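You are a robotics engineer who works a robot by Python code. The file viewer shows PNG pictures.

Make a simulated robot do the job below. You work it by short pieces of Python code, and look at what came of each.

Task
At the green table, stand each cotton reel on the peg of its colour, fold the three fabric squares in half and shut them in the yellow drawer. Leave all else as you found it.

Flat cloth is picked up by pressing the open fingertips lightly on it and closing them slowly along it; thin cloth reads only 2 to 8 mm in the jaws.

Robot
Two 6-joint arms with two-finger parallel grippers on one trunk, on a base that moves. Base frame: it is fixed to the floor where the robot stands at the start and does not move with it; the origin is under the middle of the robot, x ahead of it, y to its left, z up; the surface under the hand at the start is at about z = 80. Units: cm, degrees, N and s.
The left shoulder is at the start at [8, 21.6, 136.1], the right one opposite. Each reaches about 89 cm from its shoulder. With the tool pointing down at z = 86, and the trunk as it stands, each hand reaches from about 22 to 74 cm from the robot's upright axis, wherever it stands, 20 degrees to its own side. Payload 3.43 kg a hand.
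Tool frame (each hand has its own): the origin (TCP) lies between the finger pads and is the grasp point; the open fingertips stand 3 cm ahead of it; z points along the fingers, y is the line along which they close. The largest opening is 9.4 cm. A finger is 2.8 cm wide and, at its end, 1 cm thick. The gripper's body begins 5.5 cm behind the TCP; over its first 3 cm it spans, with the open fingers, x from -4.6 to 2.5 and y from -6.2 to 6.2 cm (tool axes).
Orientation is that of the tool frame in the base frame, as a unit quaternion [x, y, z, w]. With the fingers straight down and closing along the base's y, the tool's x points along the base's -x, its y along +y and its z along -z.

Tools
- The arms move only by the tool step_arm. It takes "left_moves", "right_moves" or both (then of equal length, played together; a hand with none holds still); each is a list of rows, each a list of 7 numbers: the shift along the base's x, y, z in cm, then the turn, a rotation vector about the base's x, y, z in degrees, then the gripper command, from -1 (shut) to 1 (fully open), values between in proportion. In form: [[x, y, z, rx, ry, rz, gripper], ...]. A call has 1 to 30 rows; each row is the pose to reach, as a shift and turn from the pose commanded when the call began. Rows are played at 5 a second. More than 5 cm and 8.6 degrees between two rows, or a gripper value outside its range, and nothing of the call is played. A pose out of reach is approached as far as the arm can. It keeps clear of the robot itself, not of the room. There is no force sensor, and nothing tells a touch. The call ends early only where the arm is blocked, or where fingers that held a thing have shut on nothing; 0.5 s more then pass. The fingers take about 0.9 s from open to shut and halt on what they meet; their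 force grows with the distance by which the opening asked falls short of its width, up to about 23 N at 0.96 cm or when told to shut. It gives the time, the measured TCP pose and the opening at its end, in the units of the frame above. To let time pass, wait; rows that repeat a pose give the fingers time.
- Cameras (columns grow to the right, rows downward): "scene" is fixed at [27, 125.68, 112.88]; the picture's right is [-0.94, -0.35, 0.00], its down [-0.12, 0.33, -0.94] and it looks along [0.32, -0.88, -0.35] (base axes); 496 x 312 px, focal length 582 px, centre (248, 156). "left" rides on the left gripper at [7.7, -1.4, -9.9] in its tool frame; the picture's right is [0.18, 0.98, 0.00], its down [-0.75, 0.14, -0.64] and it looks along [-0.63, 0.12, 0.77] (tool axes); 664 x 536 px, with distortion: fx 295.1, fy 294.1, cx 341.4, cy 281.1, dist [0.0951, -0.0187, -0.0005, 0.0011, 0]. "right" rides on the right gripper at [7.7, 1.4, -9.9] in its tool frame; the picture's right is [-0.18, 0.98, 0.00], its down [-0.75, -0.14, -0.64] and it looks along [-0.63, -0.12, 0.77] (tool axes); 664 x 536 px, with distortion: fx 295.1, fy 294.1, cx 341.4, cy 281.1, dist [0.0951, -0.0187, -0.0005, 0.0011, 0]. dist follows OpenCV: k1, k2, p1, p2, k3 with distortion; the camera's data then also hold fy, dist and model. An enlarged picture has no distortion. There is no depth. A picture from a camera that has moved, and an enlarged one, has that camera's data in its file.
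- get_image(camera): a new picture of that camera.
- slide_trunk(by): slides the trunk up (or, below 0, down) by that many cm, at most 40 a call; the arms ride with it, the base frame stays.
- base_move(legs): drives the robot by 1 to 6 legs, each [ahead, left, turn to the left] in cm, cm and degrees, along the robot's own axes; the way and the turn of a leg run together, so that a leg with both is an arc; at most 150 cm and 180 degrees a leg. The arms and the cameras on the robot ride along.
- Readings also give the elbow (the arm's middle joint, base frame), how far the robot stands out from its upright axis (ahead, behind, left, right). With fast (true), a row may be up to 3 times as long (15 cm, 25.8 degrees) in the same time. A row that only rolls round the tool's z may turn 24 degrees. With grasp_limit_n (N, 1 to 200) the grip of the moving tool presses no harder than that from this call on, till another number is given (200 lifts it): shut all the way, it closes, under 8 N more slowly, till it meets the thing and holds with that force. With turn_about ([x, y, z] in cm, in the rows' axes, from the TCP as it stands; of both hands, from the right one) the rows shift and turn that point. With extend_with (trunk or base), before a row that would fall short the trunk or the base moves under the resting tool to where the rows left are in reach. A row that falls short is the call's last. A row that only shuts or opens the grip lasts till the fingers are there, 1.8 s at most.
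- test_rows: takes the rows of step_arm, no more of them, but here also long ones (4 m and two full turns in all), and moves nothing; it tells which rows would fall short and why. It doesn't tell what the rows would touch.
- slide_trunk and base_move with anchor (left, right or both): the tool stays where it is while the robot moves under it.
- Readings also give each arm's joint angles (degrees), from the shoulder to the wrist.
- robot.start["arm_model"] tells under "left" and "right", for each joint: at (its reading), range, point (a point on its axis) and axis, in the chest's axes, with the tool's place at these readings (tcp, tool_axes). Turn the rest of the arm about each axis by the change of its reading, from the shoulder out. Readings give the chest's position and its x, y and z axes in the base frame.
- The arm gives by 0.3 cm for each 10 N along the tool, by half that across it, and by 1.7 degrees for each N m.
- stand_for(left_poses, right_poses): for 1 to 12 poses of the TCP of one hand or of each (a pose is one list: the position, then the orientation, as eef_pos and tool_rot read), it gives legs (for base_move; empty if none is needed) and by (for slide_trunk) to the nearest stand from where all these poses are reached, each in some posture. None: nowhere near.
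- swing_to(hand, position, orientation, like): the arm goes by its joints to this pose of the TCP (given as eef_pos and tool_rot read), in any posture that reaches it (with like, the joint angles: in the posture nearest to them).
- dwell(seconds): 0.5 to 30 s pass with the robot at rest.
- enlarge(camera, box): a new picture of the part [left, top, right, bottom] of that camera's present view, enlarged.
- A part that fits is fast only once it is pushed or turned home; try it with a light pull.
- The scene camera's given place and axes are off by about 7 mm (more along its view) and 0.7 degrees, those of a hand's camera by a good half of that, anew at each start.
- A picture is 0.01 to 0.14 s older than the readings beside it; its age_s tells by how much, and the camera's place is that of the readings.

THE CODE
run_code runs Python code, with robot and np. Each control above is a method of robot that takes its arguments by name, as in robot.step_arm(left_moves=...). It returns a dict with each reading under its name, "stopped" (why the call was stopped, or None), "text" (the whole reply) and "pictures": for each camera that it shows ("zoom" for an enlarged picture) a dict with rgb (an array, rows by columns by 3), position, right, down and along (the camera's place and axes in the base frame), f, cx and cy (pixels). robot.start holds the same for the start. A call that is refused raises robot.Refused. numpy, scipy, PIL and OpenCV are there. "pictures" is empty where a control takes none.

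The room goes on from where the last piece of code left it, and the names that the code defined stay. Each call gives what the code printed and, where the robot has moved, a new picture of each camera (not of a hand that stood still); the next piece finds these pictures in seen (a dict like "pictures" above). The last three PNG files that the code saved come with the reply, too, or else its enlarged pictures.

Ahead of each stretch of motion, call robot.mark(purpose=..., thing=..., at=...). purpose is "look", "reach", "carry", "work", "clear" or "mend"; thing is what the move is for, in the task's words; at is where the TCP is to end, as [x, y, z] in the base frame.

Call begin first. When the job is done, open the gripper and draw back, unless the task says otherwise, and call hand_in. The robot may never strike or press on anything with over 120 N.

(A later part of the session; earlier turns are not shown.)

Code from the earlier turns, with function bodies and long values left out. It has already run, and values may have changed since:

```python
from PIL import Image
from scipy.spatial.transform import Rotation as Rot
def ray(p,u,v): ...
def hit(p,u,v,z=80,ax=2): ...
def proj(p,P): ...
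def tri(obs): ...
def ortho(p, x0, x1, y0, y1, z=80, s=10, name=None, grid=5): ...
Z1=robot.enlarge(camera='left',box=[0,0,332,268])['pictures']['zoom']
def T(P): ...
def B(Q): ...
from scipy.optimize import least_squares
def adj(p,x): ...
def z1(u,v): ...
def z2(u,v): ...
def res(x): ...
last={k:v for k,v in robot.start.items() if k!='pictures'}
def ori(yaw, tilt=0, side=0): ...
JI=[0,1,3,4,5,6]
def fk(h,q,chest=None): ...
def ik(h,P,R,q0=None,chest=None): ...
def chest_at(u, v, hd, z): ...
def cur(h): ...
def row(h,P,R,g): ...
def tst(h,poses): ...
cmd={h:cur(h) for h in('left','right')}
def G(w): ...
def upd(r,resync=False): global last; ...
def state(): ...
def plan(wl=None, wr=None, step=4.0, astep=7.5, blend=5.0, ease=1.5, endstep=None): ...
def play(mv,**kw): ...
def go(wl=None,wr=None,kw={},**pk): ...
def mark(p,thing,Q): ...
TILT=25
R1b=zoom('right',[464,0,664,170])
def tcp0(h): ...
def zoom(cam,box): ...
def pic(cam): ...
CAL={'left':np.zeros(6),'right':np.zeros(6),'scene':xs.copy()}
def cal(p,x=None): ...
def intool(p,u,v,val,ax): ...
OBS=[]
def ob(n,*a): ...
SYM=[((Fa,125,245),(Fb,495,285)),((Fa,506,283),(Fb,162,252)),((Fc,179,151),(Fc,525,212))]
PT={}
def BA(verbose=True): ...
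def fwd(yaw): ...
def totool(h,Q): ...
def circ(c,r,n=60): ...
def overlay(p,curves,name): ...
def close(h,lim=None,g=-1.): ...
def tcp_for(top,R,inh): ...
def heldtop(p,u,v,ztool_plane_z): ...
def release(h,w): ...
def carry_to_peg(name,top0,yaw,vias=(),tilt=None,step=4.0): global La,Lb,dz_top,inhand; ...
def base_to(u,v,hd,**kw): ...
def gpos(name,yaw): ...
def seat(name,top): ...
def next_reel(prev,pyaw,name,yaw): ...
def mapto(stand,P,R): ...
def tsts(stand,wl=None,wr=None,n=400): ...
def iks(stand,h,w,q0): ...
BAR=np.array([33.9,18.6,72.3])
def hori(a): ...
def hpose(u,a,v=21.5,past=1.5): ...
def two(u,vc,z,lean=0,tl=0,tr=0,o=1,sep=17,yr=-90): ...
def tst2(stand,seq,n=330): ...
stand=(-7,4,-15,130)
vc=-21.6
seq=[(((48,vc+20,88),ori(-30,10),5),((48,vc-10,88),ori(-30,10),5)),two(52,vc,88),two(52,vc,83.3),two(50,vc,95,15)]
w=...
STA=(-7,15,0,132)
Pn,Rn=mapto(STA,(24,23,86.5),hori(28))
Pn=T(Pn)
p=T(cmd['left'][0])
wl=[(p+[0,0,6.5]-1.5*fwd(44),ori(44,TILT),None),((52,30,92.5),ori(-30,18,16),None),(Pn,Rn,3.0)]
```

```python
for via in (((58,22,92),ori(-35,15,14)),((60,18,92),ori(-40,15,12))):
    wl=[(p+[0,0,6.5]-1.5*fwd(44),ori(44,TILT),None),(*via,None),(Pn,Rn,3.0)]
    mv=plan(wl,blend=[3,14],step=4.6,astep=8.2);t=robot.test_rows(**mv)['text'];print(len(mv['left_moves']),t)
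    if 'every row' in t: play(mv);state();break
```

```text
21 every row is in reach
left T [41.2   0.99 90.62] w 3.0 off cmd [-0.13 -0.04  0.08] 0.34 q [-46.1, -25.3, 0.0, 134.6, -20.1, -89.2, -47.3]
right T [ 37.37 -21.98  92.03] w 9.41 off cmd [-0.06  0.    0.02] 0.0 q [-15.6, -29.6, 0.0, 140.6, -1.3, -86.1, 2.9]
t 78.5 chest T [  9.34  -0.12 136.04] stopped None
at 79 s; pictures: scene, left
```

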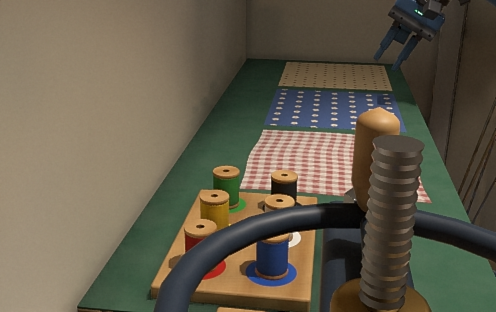

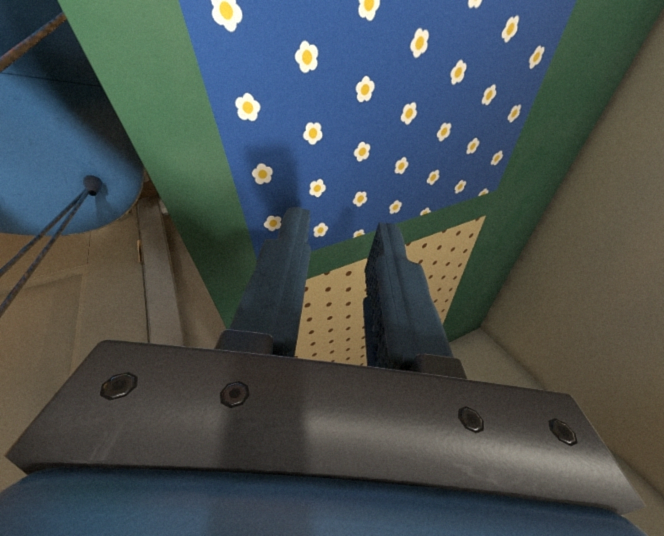

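```python
L7=pic('left');L7a=zoom('left',[0,0,300,360]);S7=zoom('scene',[400,0,496,260])
ortho(cal(L7),-10,50,-50,20,z=25,s=10,name='a.png');Image.fromarray(L7a['rgb']).save('b.png');Image.fromarray(S7['rgb']).save('c.png')
```

```text
at 79 s; pictures: a.png, b.png, c.png
```

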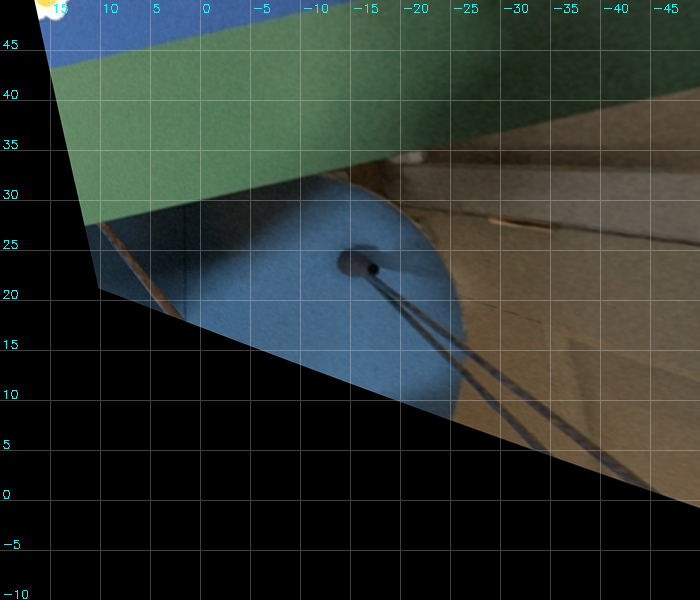

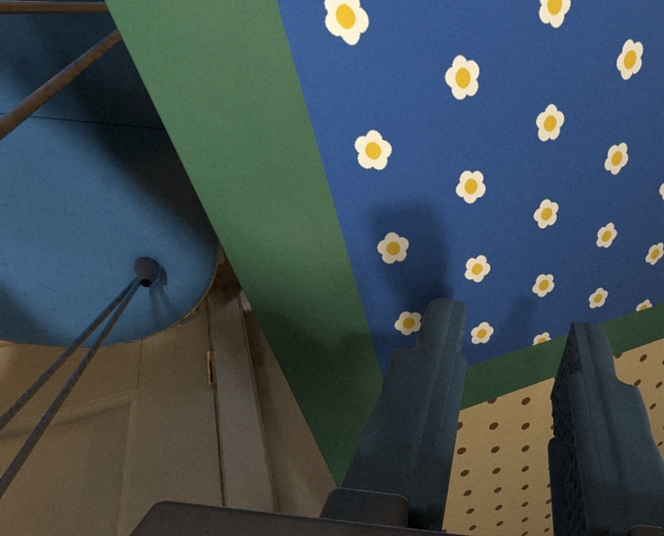

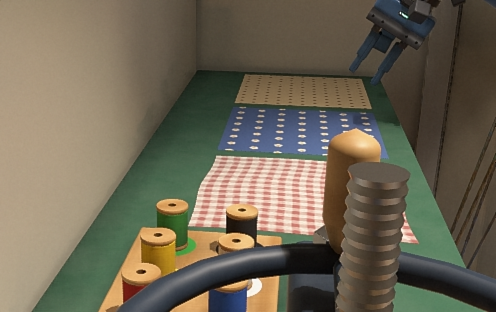

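```python
mark('reach','yellow drawer',(24,23,86.5))
r=base_to(-7,15,0)
r=robot.slide_trunk(by=-4);upd(r,True);state()
```

```text
leg [-17.92, 13.28, 12.46]
time_s: 80.6
left_eef_pos: [18.58, 27.87, 90.53]
left_tool_rot: [0.604, 0.759, 0.191, 0.148]
left_width: 3.0
left_joint angles: [-45.8, -25.3, 0.0, 134.6, -19.9, -89.1, -47.4]
left_elbow: [-17.2, 42.6, 101.7]
right_eef_pos: [25.0, 5.43, 91.94]
right_tool_rot: [-0.216, 0.953, 0.048, 0.209]
right_width: 9.41
right_joint angles: [-15.6, -29.6, 0.0, 140.6, -1.3, -86.1, 2.9]
right_elbow: [-10.2, -13.1, 102.7]
trunk travel left (down, up): [-69.2, 14.8]
robot x, y, heading: [-9.78, 13.31, 12.9]
stands out: [36.0, 41.0, 38.0, 33.0]
chest position: [-9.63, 13.08, 136.04]
chest axes: [[0.9743, 0.2254, -0.0021], [-0.2254, 0.9743, 0.0012], [0.0024, -0.0007, 1.0]]
left T [24.05 23.24 86.63] w 3.0 off cmd [0. 0. 0.] 0.0 q [-45.8, -25.3, 0.0, 134.8, -19.9, -89.3, -47.5]
right T [25.39 -0.03 88.07] w 9.41 off cmd [0. 0. 0.] 0.0 q [-15.8, -29.6, 0.0, 140.8, -1.4, -86.2, 3.1]
t 81.8 chest T [ -6.78  14.99 131.98] stopped None
at 82 s; pictures: scene, right, left
```

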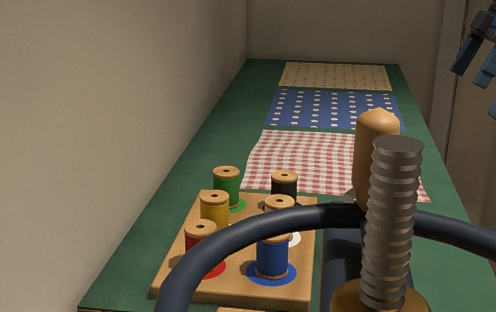

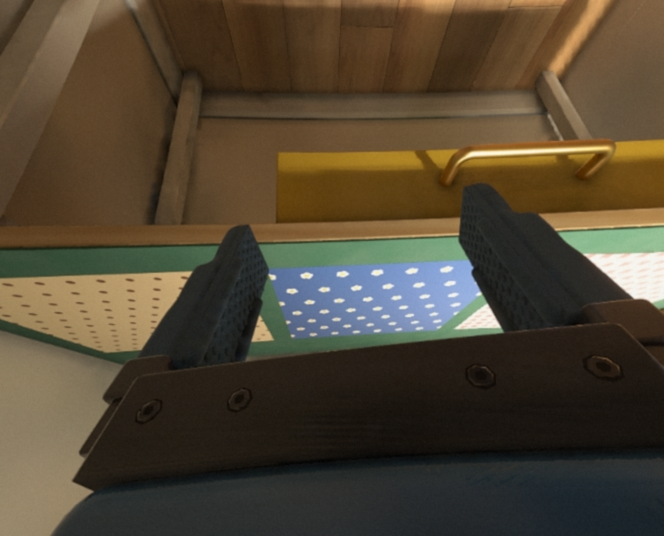

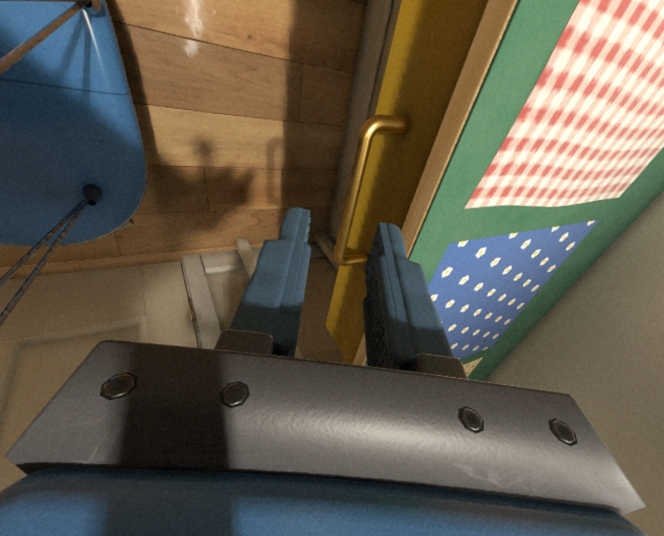

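```python
L8=pic('left');R8=pic('right')
L8a=zoom('left',[300,90,620,350]);R8a=zoom('right',[420,110,640,260]);R8b=zoom('right',[110,130,480,430])
```

```text
at 82 s; pictures: 177_zoom.png, 178_zoom.png, 179_zoom.png
```

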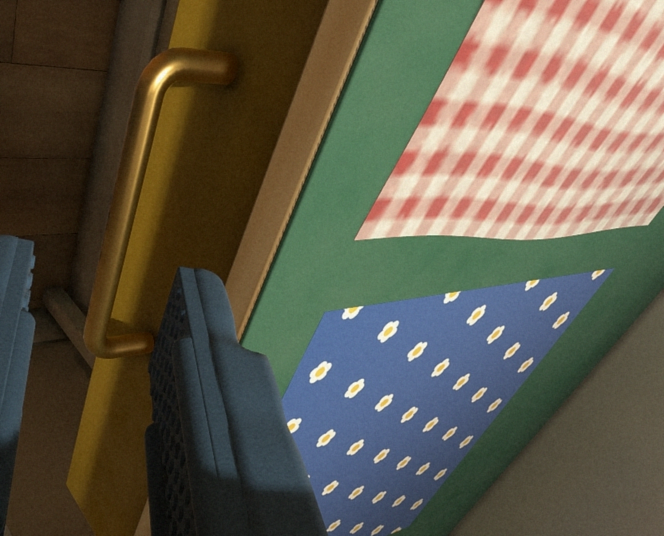

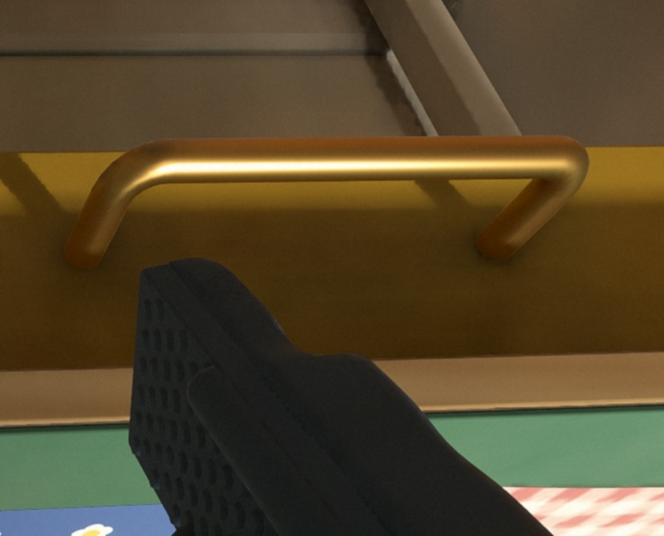

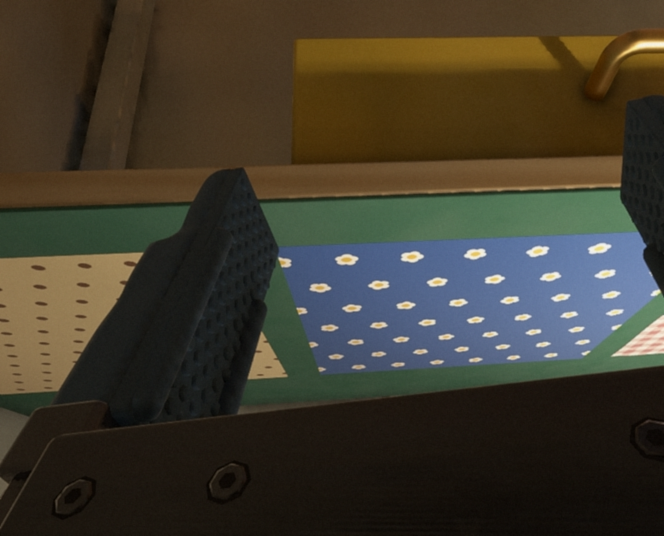

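```python
ob('c_bNL',(L8a,324,312),(Z1,118,494));ob('c_bFL',(L8a,613,268),(R8b,585,357));ob('g_NR',(L8a,356,240),(Z1,240,478));ob('g_FR',(L8a,649,225),(R8b,611,357))
ob('c_bFR',(R8b,319,376));ob('c_dFL',(R8b,288,377));ob('x_drawLR',(L8a,66,484),(R8b,296,40),(R1b,226,167));ob('x_hL',(L8a,232,70),(R8a,493,244))
PT['x_drawLR']=np.array([37.,-5,68]);PT['x_hL']=np.array([37.,25.5,72.5])
SYM.append(((R8b,243,168),(R8a,141,270)))
import inspect
def BA(verbose=True):
    names=sorted({o[0] for o in OBS});H0={'r':84.7,'t':85.1,'c':80.4,'b':82};hk=list(H0)
    X0=[]
    for n in names:
        if n in PT: X0.append(PT[n]);continue
        o=[x for x in OBS if x[0]==n]
        X0.append(T(hit(cal(o[0][1]),o[0][2],o[0][3],H0.get(n[0],80.3))))
    S0_=[intool(*a,2.1,0) if i<2 else intool(*a,3,2) for i,(a,b) in enumerate(SYM)]
    x0=np.r_[CAL['left'],CAL['right'],CAL['scene'],[H0[k] for k in hk],np.ravel(X0),np.ravel(S0_)]
    def f(x,det=False):
        c={'left':x[:6],'right':x[6:12],'scene':x[12:18]};H=dict(zip(hk,x[18:22]));P=x[22:22+3*len(names)].reshape(-1,3);Sy=x[22+3*len(names):].reshape(-1,3)
        r=[];cache={}
        def cp(p):
            if id(p) not in cache: cache[id(p)]=cal(p,c[p['cam']])
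            return cache[id(p)]
        for n,p,u,v in OBS:
            Q=B(P[names.index(n)]);d=np.linalg.norm(Q-p['position'])
            sg=1.0+p['f']*(0.05/d+0.0007) if p['cam']!='scene' else 1.5
            e=(proj(cp(p),Q)[0]-(u,v))/sg;r+=list(e)
            if det and np.abs(e).max()>1.5: print('  res',n,p['cam'],u,v,e)
        for (a,b),s in zip(SYM,Sy):
            for (p,u,v),sg in((a,1),(b,-1)):
                t,R=p['tcp'];r+=list((proj(cp(p),t+R.apply(s*[1,sg,1]))[0]-(u,v))/2.5)
        r+=[(Sy[2][2]-3)/.15,(Sy[0][0]-Sy[1][0])/.03,(Sy[0][0]-2.5)/.5]
        r+=list((Sy[3]-Sy[2]-[0,-1.61,0])/.05)
        for i,n in enumerate(names):
            if n[0] in H: r.append((P[i][2]-H[n[0]])/(0.03 if n[0]!='c' else .06))
        for k,sp,sr in(('left',.25,.3),('right',.25,.3),('scene',.6,.5)): r+=list(c[k][:3]/sp)+list(c[k][3:]/sr)
        return np.array(r)
    s=least_squares(f,x0,loss='soft_l1',f_scale=2,max_nfev=25);x=s.x;f(x,verbose)
    CAL.update(left=x[:6],right=x[6:12],scene=x[12:18])
    for i,n in enumerate(names): PT[n]=x[22+3*i:25+3*i]
    if verbose:
        print('cost',s.cost,CAL,dict(zip(hk,x[18:22].round(2))),x[22+3*len(names):])
        for n in names:
            if n[0] in 'cgx': print(n,PT[n])
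BA()
def line_uz(obs):
    A=[];b=[]
    for p,u,v in obs:
        o,d=ray(cal(p),u,v);o=T(o);d=T(d);n=np.array([-d[2],d[0]]);n/=np.linalg.norm(n);A.append(n);b.append(n@o[[0,2]])
    x=np.linalg.lstsq(np.array(A),np.array(b),rcond=None)[0];return x,np.array(A)@x-b
print('bar',line_uz([(L8a,140,125),(L8a,105,290),(R8a,200,161),(R8a,500,158),(Z1,300,175),(Z1,50,187)]))
print('table edge low',line_uz([(L8a,293,100),(L8a,241,250),(R8a,60,370),(R8a,600,353)]))
print('table edge top',line_uz([(L8a,337,100),(L8a,275,260),(R8a,60,426),(R8a,600,408)]))
o=T(cal(R8a)['position']);print('dia',43/R8a['f']*np.hypot(33.6-o[0],72.5-o[2])/np.hypot(1,(160-R8a['cy'])/R8a['f'])**2)
```

```text
res c_bNR scene 437 168 [-2.72 -0.81]
  res c_bFR right 319 376 [ 1.56 -0.78]
cost 26.160421135781412 {'left': array([-0.25,  0.14,  0.64,  0.36,  0.23, -0.11]), 'right': array([-0.41, -0.79,  0.39, -0.  ,  0.13,  0.12]), 'scene': array([-0.47, -0.04, -0.18,  0.41,  0.53,  0.64])} {'r': np.float64(84.54), 't': np.float64(84.99), 'c': np.float64(80.18), 'b': np.float64(81.83)} [ 2.19 -4.11 -6.52  2.18 -2.26 -6.51  1.2  -3.25  3.01  1.21 -4.88  3.01]
c_bFL [64.39 18.9  80.19]
c_bFR [64.44 -6.06 80.19]
c_bNL [39.45 18.76 80.17]
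c_bNR [39.48 -6.07 80.16]
c_dFL [64.46 -9.15 80.21]
c_dFR [ 64.63 -34.26  80.15]
c_dNL [39.57 -9.12 80.17]
c_dNR [ 39.46 -34.13  80.18]
g_FL [64.36 46.62 80.26]
g_FR [64.23 21.74 80.23]
g_NL [39.28 47.   80.28]
g_NR [39.05 22.12 80.24]
x_boardFR [68.62 50.85 81.71]
x_cab [33.78 77.5  80.07]
x_drawLR [37.5  -4.94 67.66]
x_hL [37.45 25.79 72.19]
x_tabNL [35.35 74.47 80.28]
bar (array([33.86, 72.12]), array([ 0.14,  0.03, -0.06, -0.08,  0.01, -0.05]))
table edge low (array([35.18, 78.38]), array([ 0.05, -0.05, -0.  ,  0.  ]))
table edge top (array([34.85, 80.39]), array([ 0.05, -0.05,  0.02, -0.02]))
dia 1.0613160422535985
at 82 s; pictures: none, as the robot has not moved
```

```python
BAR=np.array([33.85,18.8,72.15])
P,R,_=hpose(BAR[0],38,22.8);z=T(R.apply([0,0,1]))
mark('reach','yellow drawer',P)
go([(P-5.5*z,R,2.8),(P,R,2.8)],step=3,blend=2.5);state()
L9=zoom('left',[230,130,450,330]);overlay(L9,[np.array([[BAR[0],12,BAR[2]],[BAR[0],25.5,BAR[2]]])],'a.png')
```

```text
left T [32.98 22.76 73.29] w 3.0 off cmd [ 0.05 -0.04 -0.04] 0.07 q [-36.1, -17.6, 0.0, 101.8, -26.2, -54.9, -44.6]
right T [25.39 -0.03 88.05] w 9.41 off cmd [ 0.    0.   -0.02] 0.0 q [-15.7, -29.6, 0.0, 140.7, -1.3, -86.2, 3.0]
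t 83.6 chest T [ -6.81  15.02 131.98] stopped None
at 84 s; pictures: scene, left, a.png
```

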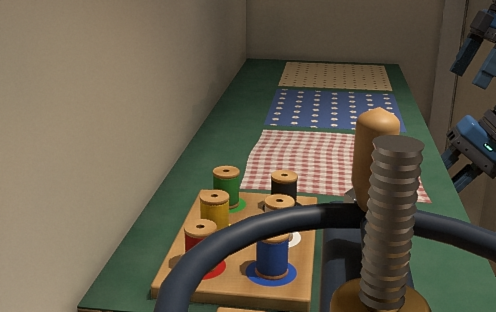

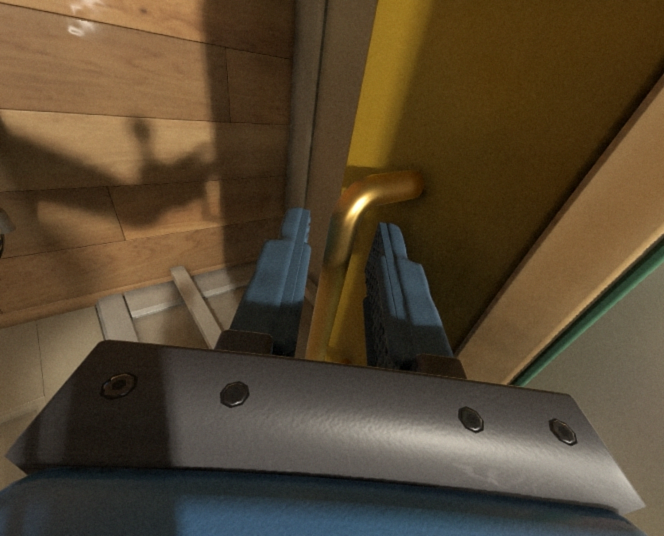

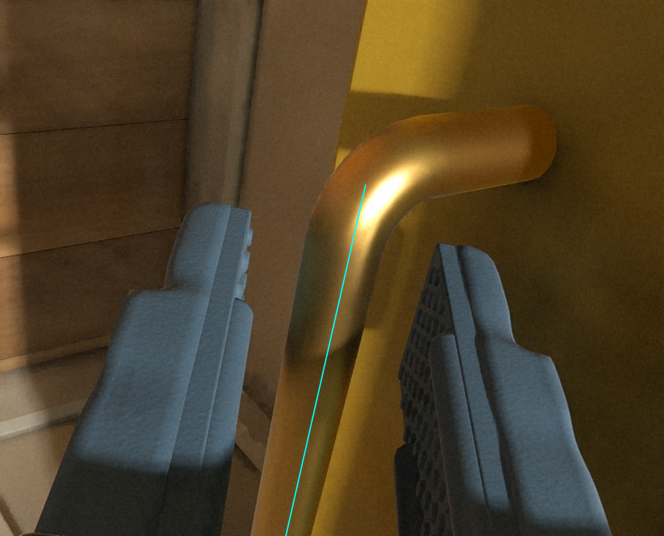

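```python
mark('work','yellow drawer',hpose(16,15,22.8)[0])
close('left',200);print(last['left_width'])
wl=[hpose(u,a,22.8)[:2]+(None,) for u,a in((30,38),(23,28),(16,15))]
go(wl,step=1.8,blend=3,ease=2);state()
```

```text
1.18
left T [15.86 22.74 73.77] w 1.2 off cmd [ 0.25 -0.06  0.17] 0.8 q [-56.5, -29.9, 0.0, 117.2, -13.0, -78.5, -31.9]
right T [25.43 -0.02 88.02] w 9.41 off cmd [ 0.04  0.01 -0.05] 0.0 q [-15.7, -29.6, 0.0, 140.7, -1.3, -86.2, 3.0]
t 87.0 chest T [ -6.75  15.02 131.99] stopped None
at 87 s; pictures: scene, left
```

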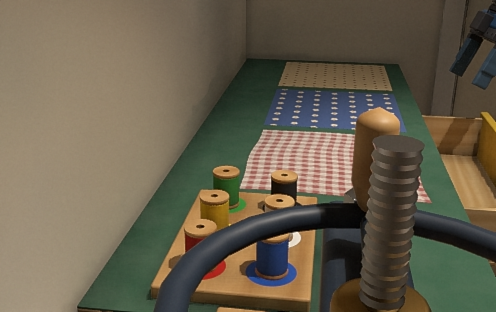

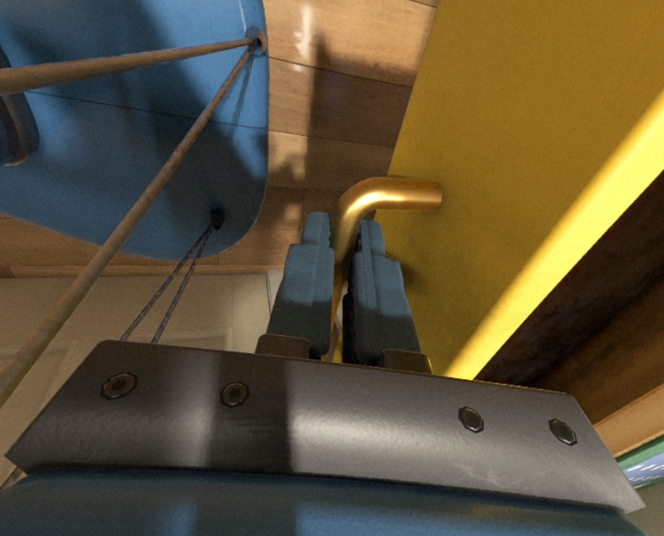

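```python
L10=pic('left');R10=robot.get_image(camera='right')['pictures']['right'];R10['cam']='right';R10['tcp']=cur('right')
def plane(p,a,b):
    o,d1=ray(cal(p),*a);_,d2=ray(cal(p),*b);n=np.cross(d1,d2);n/=np.linalg.norm(n);return T(n),T(n)@T(o)
P,e=tri([(cal(L10),258,41),(cal(L8),93,3)]);print('anchor L',T(P),e)
P,e=tri([(cal(L10),217,217),(cal(L8),92,194)]);print('anchor R',T(P),e)
for nm,a in(('rod1',((250,42),(0,81))),('rod2',((250,50),(0,385)))):
    n1,c1=plane(L10,*a);n2,c2=plane(L8,(75,12),(0,65))
    print(nm,[np.r_[np.linalg.solve(np.array([n1[:2],n2[:2]]),[c1-n1[2]*z,c2-n2[2]*z]),z] for z in(25,50,70,85,100)])
S10=zoom('scene',[380,90,496,240]);Image.fromarray(R10['rgb']).save('a.png');Image.fromarray(S10['rgb']).save('b.png')
```

```text
anchor L [15.84 25.82 26.2 ] [0.11, 0.11]
anchor R [ 8.26 -1.35 27.41] [0.06, 0.06]
rod1 [array([15.51, 25.75, 25.  ]), array([19.12, 29.47, 50.  ]), array([22.01, 32.45, 70.  ]), array([24.17, 34.69, 85.  ]), array([ 26.34,  36.92, 100.  ])]
rod2 [array([15.76, 25.94, 25.  ]), array([10.58, 22.93, 50.  ]), array([ 6.44, 20.52, 70.  ]), array([ 3.33, 18.72, 85.  ]), array([  0.22,  16.91, 100.  ])]
at 87 s; pictures: a.png, b.png
```

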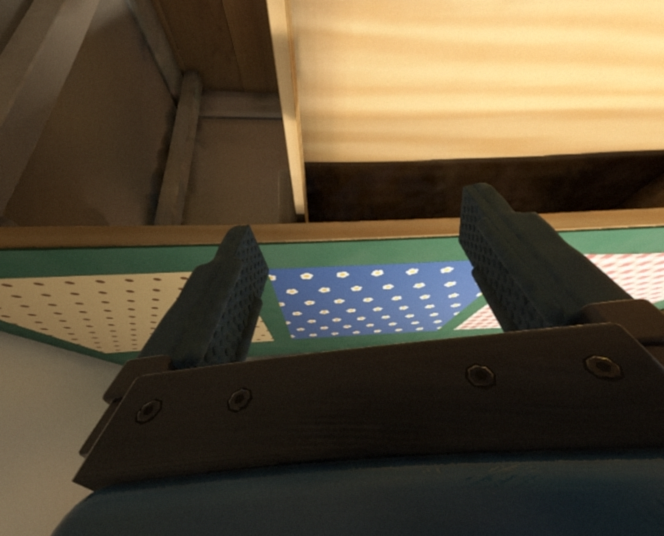

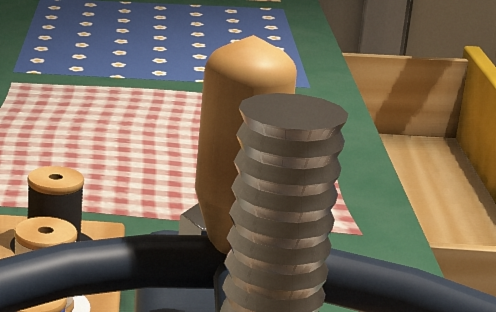

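```python
P,R,_=hpose(11.0,1,22.8);mark('work','yellow drawer',P)
go([(P,R,None)],step=0.9,astep=3,ease=1.5);state()
```

```text
left T [11.26 22.73 73.78] w 1.2 off cmd [ 0.29 -0.07  0.13] 0.61 q [-55.5, -29.8, 0.0, 118.5, -1.1, -87.8, -34.5]
right T [25.44 -0.05 88.01] w 9.41 off cmd [ 0.06 -0.02 -0.06] 0.0 q [-15.7, -29.6, 0.0, 140.7, -1.3, -86.2, 3.0]
t 88.7 chest T [ -6.72  14.98 131.98] stopped None
at 89 s; pictures: scene, left
```

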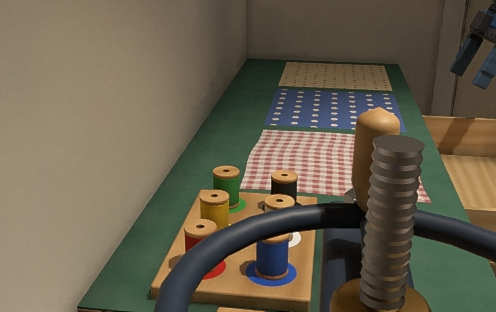

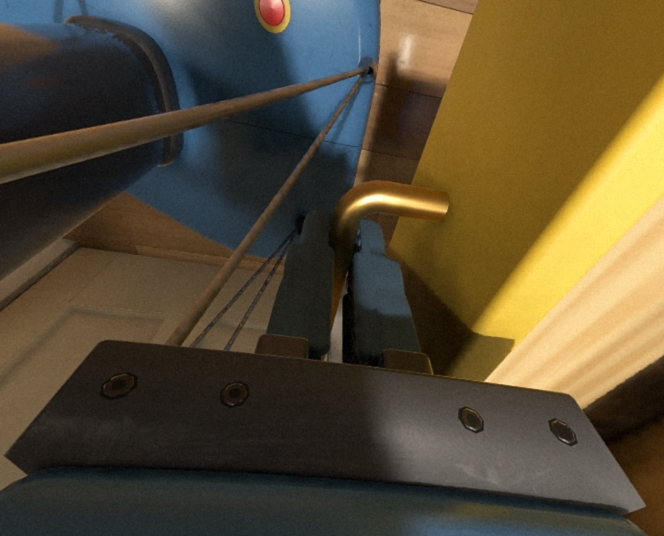

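```python
R11a=zoom('right',[200,0,500,250]);S11=zoom('scene',[400,100,496,240]);L11=zoom('left',[380,60,664,420])
```

```text
at 89 s; pictures: 193_zoom.png, 194_zoom.png, 195_zoom.png
```

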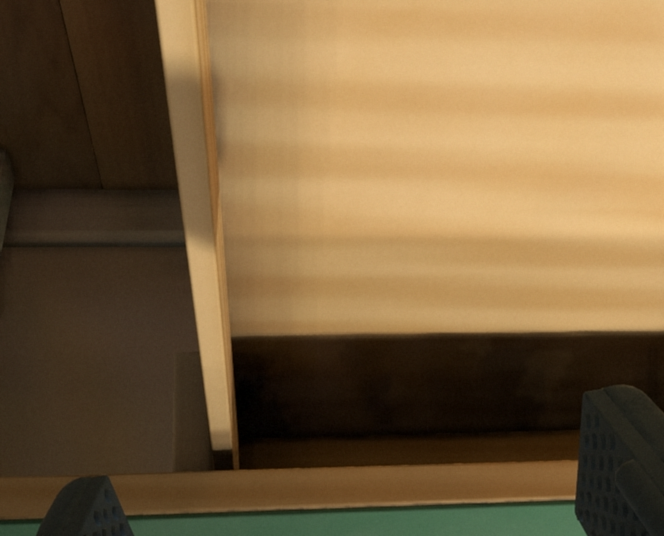

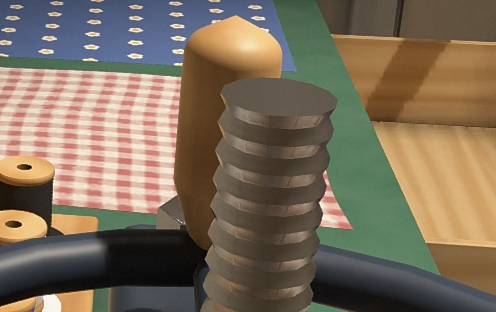

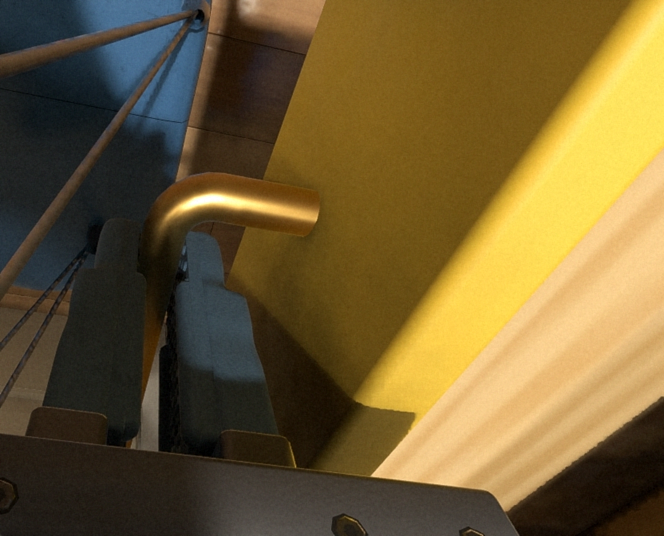

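```python
def line_vz(obs):
    A=[];b=[]
    for p,u,v in obs:
        o,d=ray(cal(p),u,v);o=T(o);d=T(d);n=np.array([-d[2],d[1]]);n/=np.linalg.norm(n);A.append(n);b.append(n@o[[1,2]])
    x=np.linalg.lstsq(np.array(A),np.array(b),rcond=None)[0];return x,np.array(A)@x-b
print('right wall/floor',line_vz([(R11a,218,150),(R11a,232,330),(S11,380,123),(S11,490,127)]))
print('right rim inner',line_vz([(R11a,197,20),(R11a,229,420),(S11,340,39),(S11,490,44)]))
print('right rim outer',line_vz([(R11a,157,20),(R11a,209,420),(S11,340,36),(S11,490,41)]))
print('left rim',[T(hit(cal(S11),460,243,z)) for z in (76,76.5,77)])
print('back wall/floor',[T(hit(cal(R11a),400,436,z)) for z in (68.5,69,69.5)],'shadow',T(hit(cal(R11a),400,333,69)))
print('front top',[(T(hit(cal(L11),560,100,z)),T(hit(cal(L11),560,262,z))) for z in (76.5,77,77.5)])
print('shadow line',line_uz([(R11a,400,333),(L11,600,445)]))
```

```text
right wall/floor (array([-2.33, 68.55]), array([ 0.03, -0.03, -0.1 ,  0.1 ]))
right rim inner (array([-2.43, 76.6 ]), array([-0.02,  0.02, -0.1 ,  0.1 ]))
right rim outer (array([-3.2 , 76.65]), array([ 0.02, -0.02, -0.1 ,  0.1 ]))
left rim [array([31.23, 39.01, 76.  ]), array([31.53, 40.07, 76.5 ]), array([31.83, 41.13, 77.  ])]
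back wall/floor [array([45.39,  7.  , 68.5 ]), array([44.78,  6.82, 69.  ]), array([44.17,  6.65, 69.5 ])] shadow [37.4   5.54 69.  ]
front top [(array([15.46, 29.71, 76.5 ]), array([17.44, 27.46, 76.5 ])), (array([15.02, 29.75, 77.  ]), array([16.85, 27.67, 77.  ])), (array([14.58, 29.79, 77.5 ]), array([16.26, 27.88, 77.5 ]))]
shadow line (array([37.54, 68.84]), array([0., 0.]))
at 89 s; pictures: none, as the robot has not moved
```

```python
p=T(cmd['left'][0]);mark('clear','yellow drawer',p+[0,0,9]);release('left',2.0)
UM=51.94;VC=6.4;SEP=17.5;OP=4.5
RV=ori(-90)
pr=T(cmd['right'][0]);Rr=cmd['right'][1]
wl=[(p+[0.3,0,9],cmd['left'][1],None),((32,20,88),ori(-90,0,12),OP),((UM,VC+SEP/2,87.5),RV,OP),((UM,VC+SEP/2,84.3),RV,OP)]
wr=[(pr+[3,-0.5,0.5],ori(-5,22),8.5),((41,-3,89),ori(-50,8),OP),((UM,VC-SEP/2,87.5),RV,OP),((UM,VC-SEP/2,84.3),RV,OP)]
mark('reach','blue fabric square',(UM,VC+SEP/2,84.3))
go(wl,wr,blend=[2.5,10,3],step=4,astep=8);state()
```

```text
left T [51.97 15.19 84.26] w 4.49 off cmd [ 0.03  0.04 -0.04] 0.35 q [-23.2, 34.0, 0.0, 64.0, 0.1, -98.1, -66.9]
right T [52.   -2.34 84.23] w 4.44 off cmd [ 0.06  0.01 -0.07] 0.37 q [-4.4, 25.9, 0.0, 77.5, -0.3, -103.6, 94.7]
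t 93.2 chest T [ -6.82  15.01 131.99] stopped None
at 93 s; pictures: scene, right, left
```

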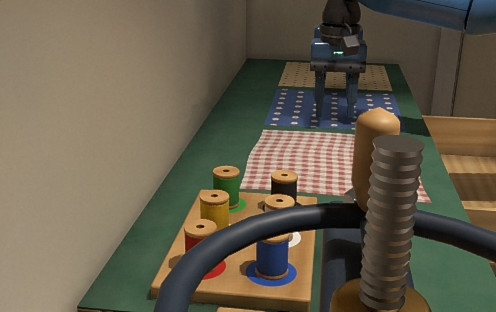

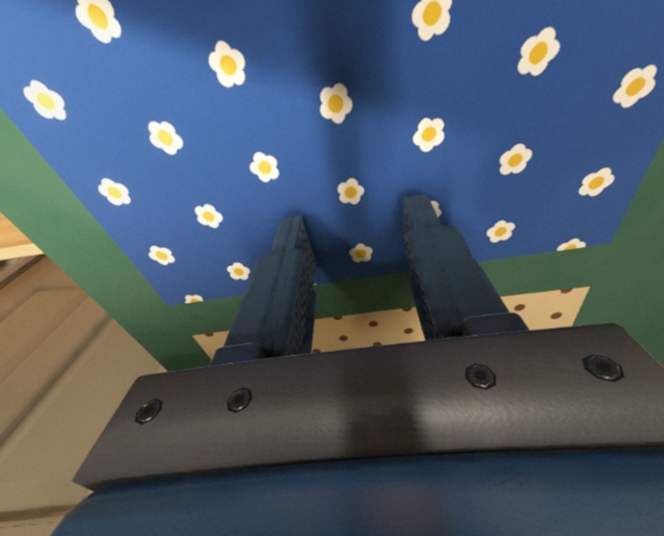

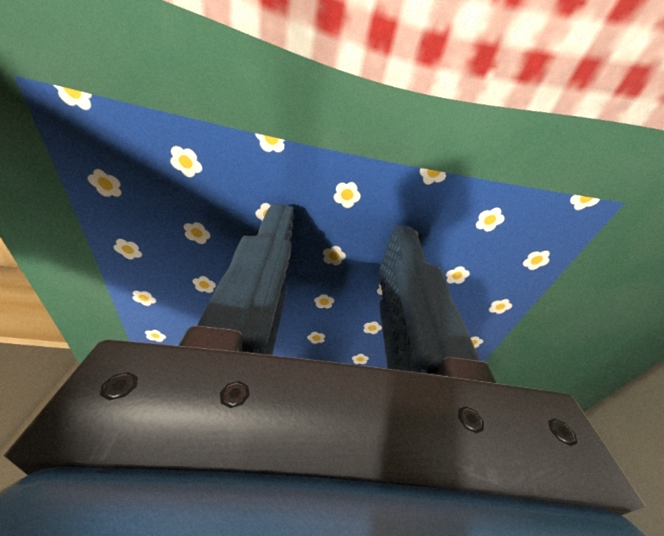

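```python
L12=pic('left');R12=pic('right')
for z in(80.0,80.2,80.4):
    a,b=T(hit(cal(L12),15,76,z)),T(hit(cal(L12),624,203,z));c,d=T(hit(cal(R12),167,305,z)),T(hit(cal(R12),611,243,z))
    print(z,a,b,round(b[0]-a[0],2),round((a[0]+b[0])/2,2),'|',c,d,round(d[0]-c[0],2),round((c[0]+d[0])/2,2))
def orthoT(p,u0,u1,v0,v1,z=80.2,s=15,grid=5):
    q=cal(p);q=dict(q)
    for k in('position','right','down','along'): q[k]=T(q[k])
    return ortho(q,u0,u1,v0,v1,z=z,s=s,grid=grid)
Image.fromarray(np.hstack([orthoT(L12,35,70,-12,26),orthoT(R12,35,70,-14,10)])).save('a.png')
S12=zoom('scene',[260,60,420,150]);Image.fromarray(S12['rgb']).save('b.png')
```

```text
80.0 [39.3  18.69 80.  ] [64.57 18.75 80.  ] 25.28 51.94 | [39.32 -6.2  80.  ] [64.72 -6.26 80.  ] 25.4 52.02
80.2 [39.46 18.75 80.2 ] [64.37 18.8  80.2 ] 24.9 51.92 | [39.52 -6.04 80.2 ] [64.55 -6.1  80.2 ] 25.03 52.03
80.4 [39.63 18.8  80.4 ] [64.16 18.86 80.4 ] 24.53 51.9 | [39.71 -5.87 80.4 ] [64.37 -5.93 80.4 ] 24.66 52.04
at 93 s; pictures: a.png, b.png
```

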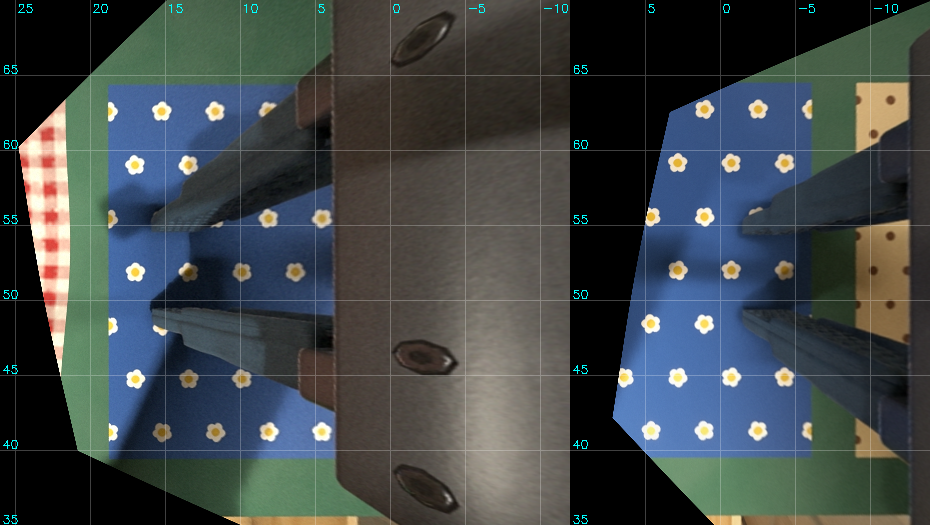

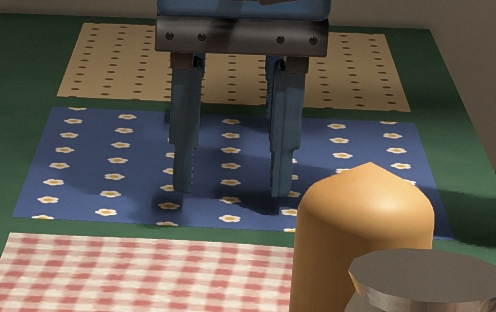

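```python
mark('reach','blue fabric square',(UM,VC+SEP/2,83.0))
go([((UM-.02,VC+SEP/2,83.0),RV,None)],[((UM,VC-SEP/2,83.03),RV,None)],step=0.5,ease=1);state()
```

```text
left T [51.93 15.19 83.09] w 4.49 off cmd [0.01 0.04 0.09] 0.31 q [-23.3, 33.8, 0.0, 62.2, 0.0, -96.0, -66.8]
right T [52.01 -2.37 83.13] w 4.44 off cmd [ 0.06 -0.02  0.1 ] 0.33 q [-4.3, 25.5, 0.0, 76.0, -0.3, -101.6, 94.6]
t 94.4 chest T [ -6.81  15.03 132.  ] stopped None
at 94 s; pictures: scene, right, left
```

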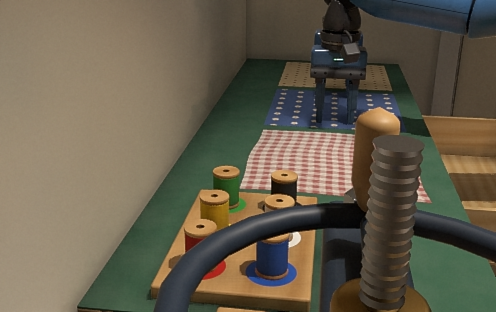

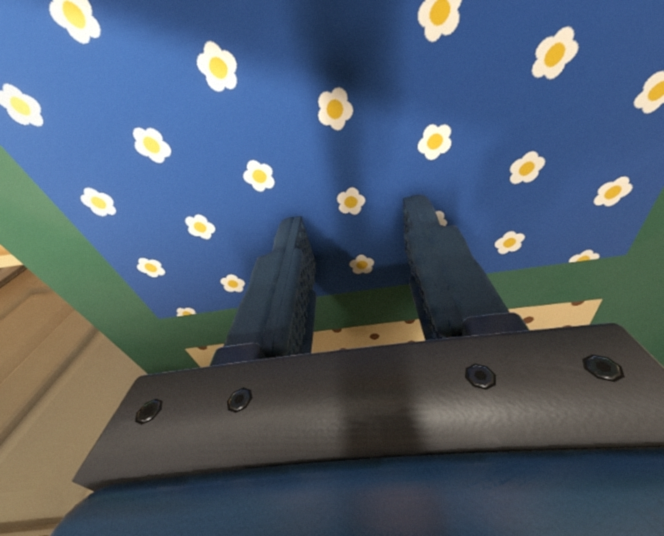

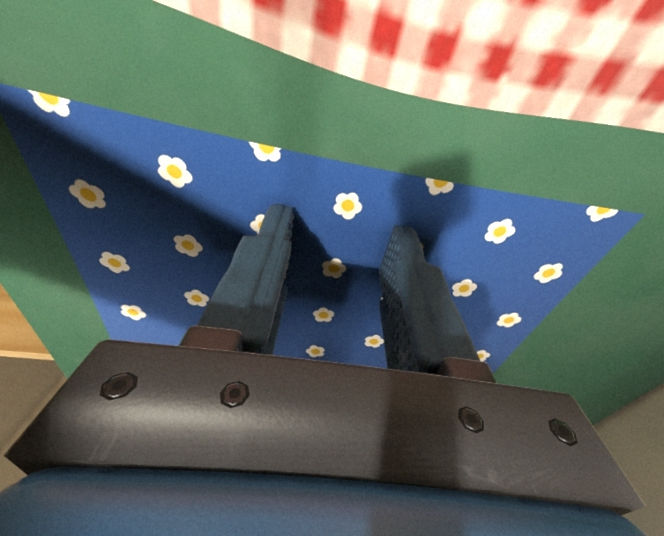

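```python
def pinch(w0,n=10):
    rows=[[0,0,0,0,0,0,G(w)] for w in np.linspace(w0,0,n+1)[1:]]
    return play({'left_moves':rows,'right_moves':rows})
mark('work','blue fabric square',(UM,VC+SEP/2,83.0))
r=pinch(OP);state()
S13=zoom('scene',[260,60,420,150]);Image.fromarray(S13['rgb']).save('b.png')
```

```text
left T [51.88 15.12 83.09] w 0.0 off cmd [-0.04 -0.03  0.09] 0.17 q [-23.4, 33.7, 0.0, 62.4, -0.1, -95.9, -66.9]
right T [51.92 -2.36 83.13] w 0.0 off cmd [-0.02 -0.01  0.1 ] 0.33 q [-4.3, 25.3, 0.0, 76.4, -0.1, -101.5, 94.6]
t 102.6 chest T [ -6.85  15.02 131.99] stopped None
at 103 s; pictures: scene, right, left, b.png
```

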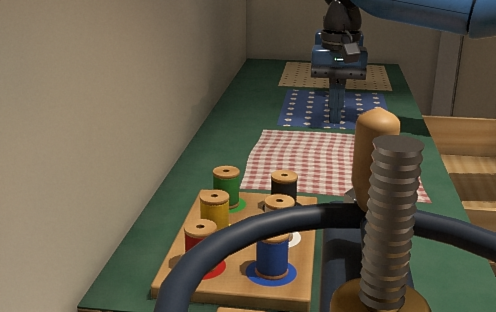

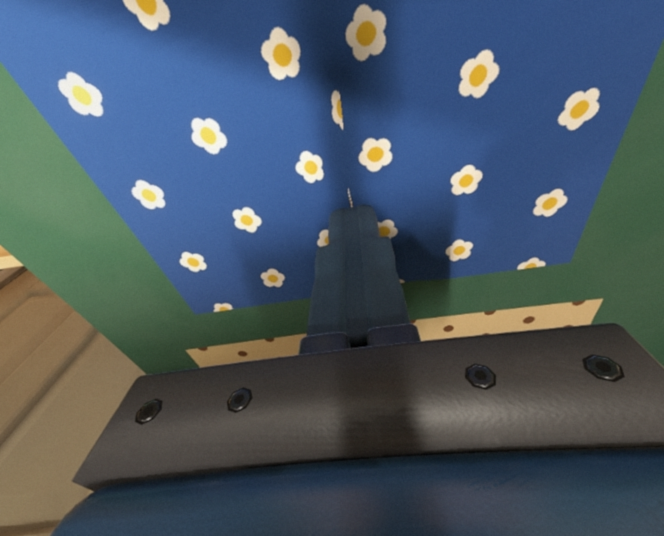

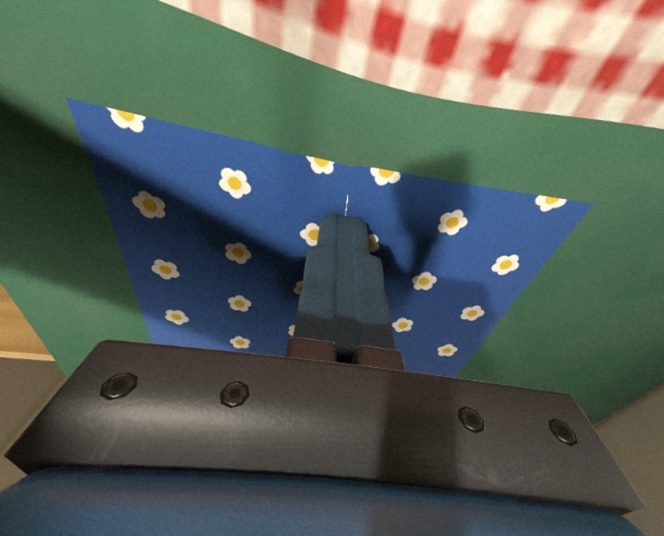

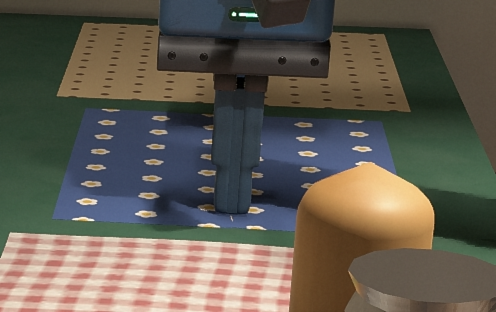

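```python
print(r['text'])
a=zoom('left',[280,130,420,260]);b=zoom('right',[280,60,440,260]);c=zoom('scene',[310,100,370,138])
```

```text
time_s: 102.6
left_eef_pos: [47.33, 26.07, 83.09]
left_tool_rot: [0.625, 0.781, 0.001, 0.001]
left_width: 0.0
left_joint angles: [-23.4, 33.7, 0.0, 62.4, -0.1, -95.9, -66.9]
left_elbow: [15.81, 31.8, 103.9]
right_eef_pos: [51.19, 9.02, 83.13]
right_tool_rot: [0.625, 0.781, 0.002, 0.002]
right_width: 0.0
right_joint angles: [-4.3, 25.3, 0.0, 76.4, -0.1, -101.5, 94.6]
right_elbow: [20.7, -0.4, 100.8]
left joints allow a turn about the tool's z of: [100.0, -240.0]
right joints allow a turn about the tool's z of: [70.0, -260.0]
trunk travel left (down, up): [-65.2, 18.8]
robot x, y, heading: [-9.78, 13.31, 12.9]
stands out: [64.0, 41.0, 34.0, 33.0]
chest position: [-9.96, 13.16, 131.99]
chest axes: [[0.9743, 0.2254, 0.0004], [-0.2254, 0.9743, -0.0001], [-0.0004, 0.0, 1.0]]
at 103 s; pictures: 207_zoom.png, 208_zoom.png, 209_zoom.png
```

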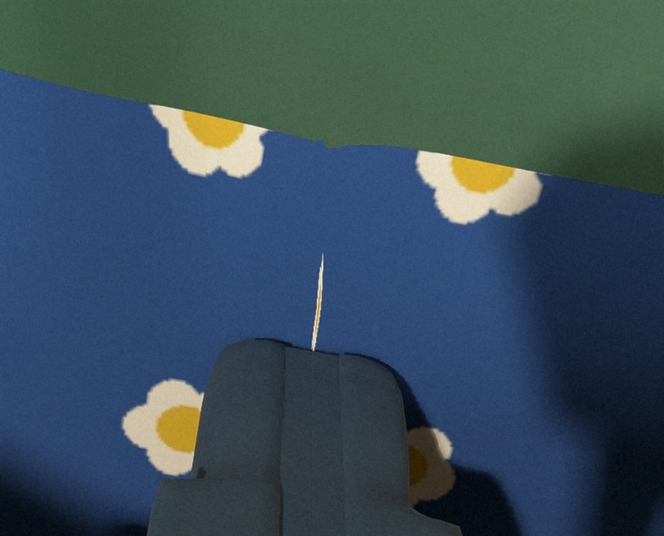

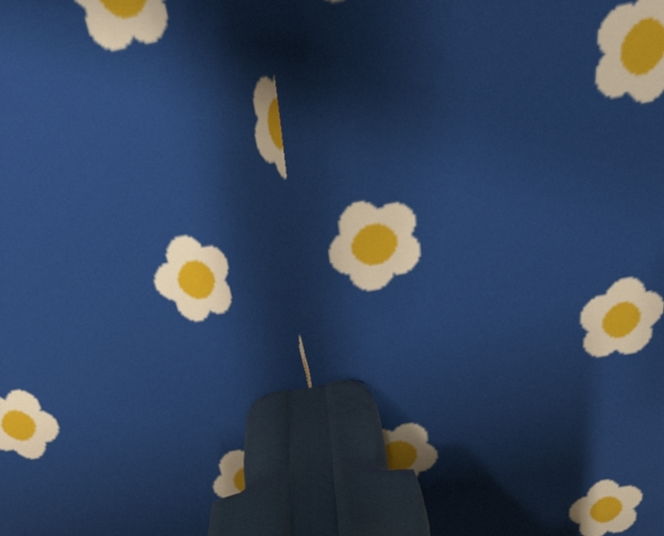

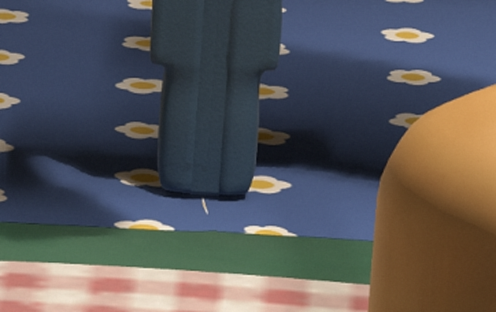

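```python
mark('work','blue fabric square',(UM,VC+SEP/2,86.0))
go([((UM,VC+SEP/2,86.0),RV,None)],[((UM,VC-SEP/2,86.0),RV,None)],step=0.8,ease=1);state()
S13=zoom('scene',[260,60,420,150]);Image.fromarray(S13['rgb']).save('b.png')
```

```text
left T [51.98 15.12 85.96] w 0.0 off cmd [ 0.04 -0.03 -0.04] 0.17 q [-23.3, 34.0, 0.0, 67.1, 0.0, -100.9, -67.0]
right T [51.96 -2.39 85.94] w 0.0 off cmd [ 0.02 -0.04 -0.06] 0.26 q [-4.3, 25.9, 0.0, 80.5, -0.1, -106.3, 94.5]
t 104.0 chest T [ -6.78  15.   131.98] stopped None
at 104 s; pictures: scene, right, left, b.png
```

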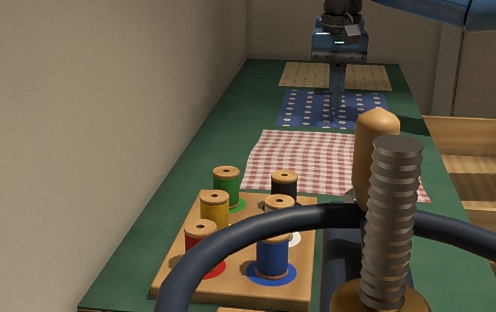

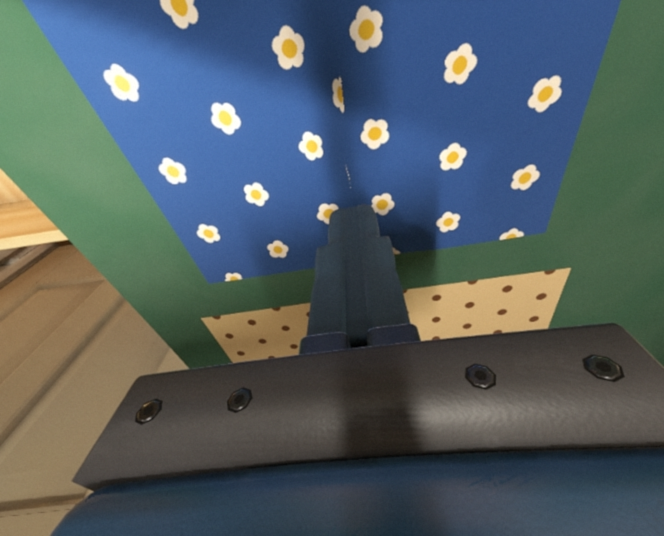

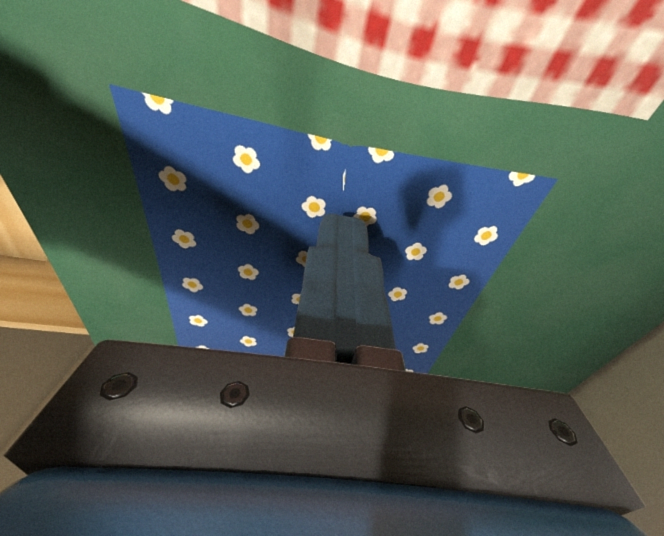

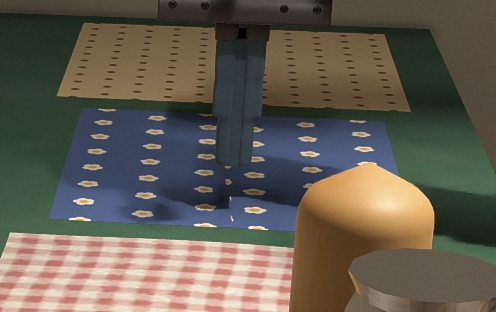

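```python
a=zoom('left',[300,115,400,215]);b=zoom('right',[290,60,400,230]);c=zoom('scene',[320,112,352,135])
L14=pic('left');R14=pic('right')
Image.fromarray(np.hstack([orthoT(L14,35,70,-12,26,s=18),orthoT(R14,35,70,-14,10,s=18)])).save('a.png')
Image.fromarray(a['rgb']).save('b.png');Image.fromarray(c['rgb']).save('c.png')
```

```text
at 104 s; pictures: a.png, b.png, c.png
```

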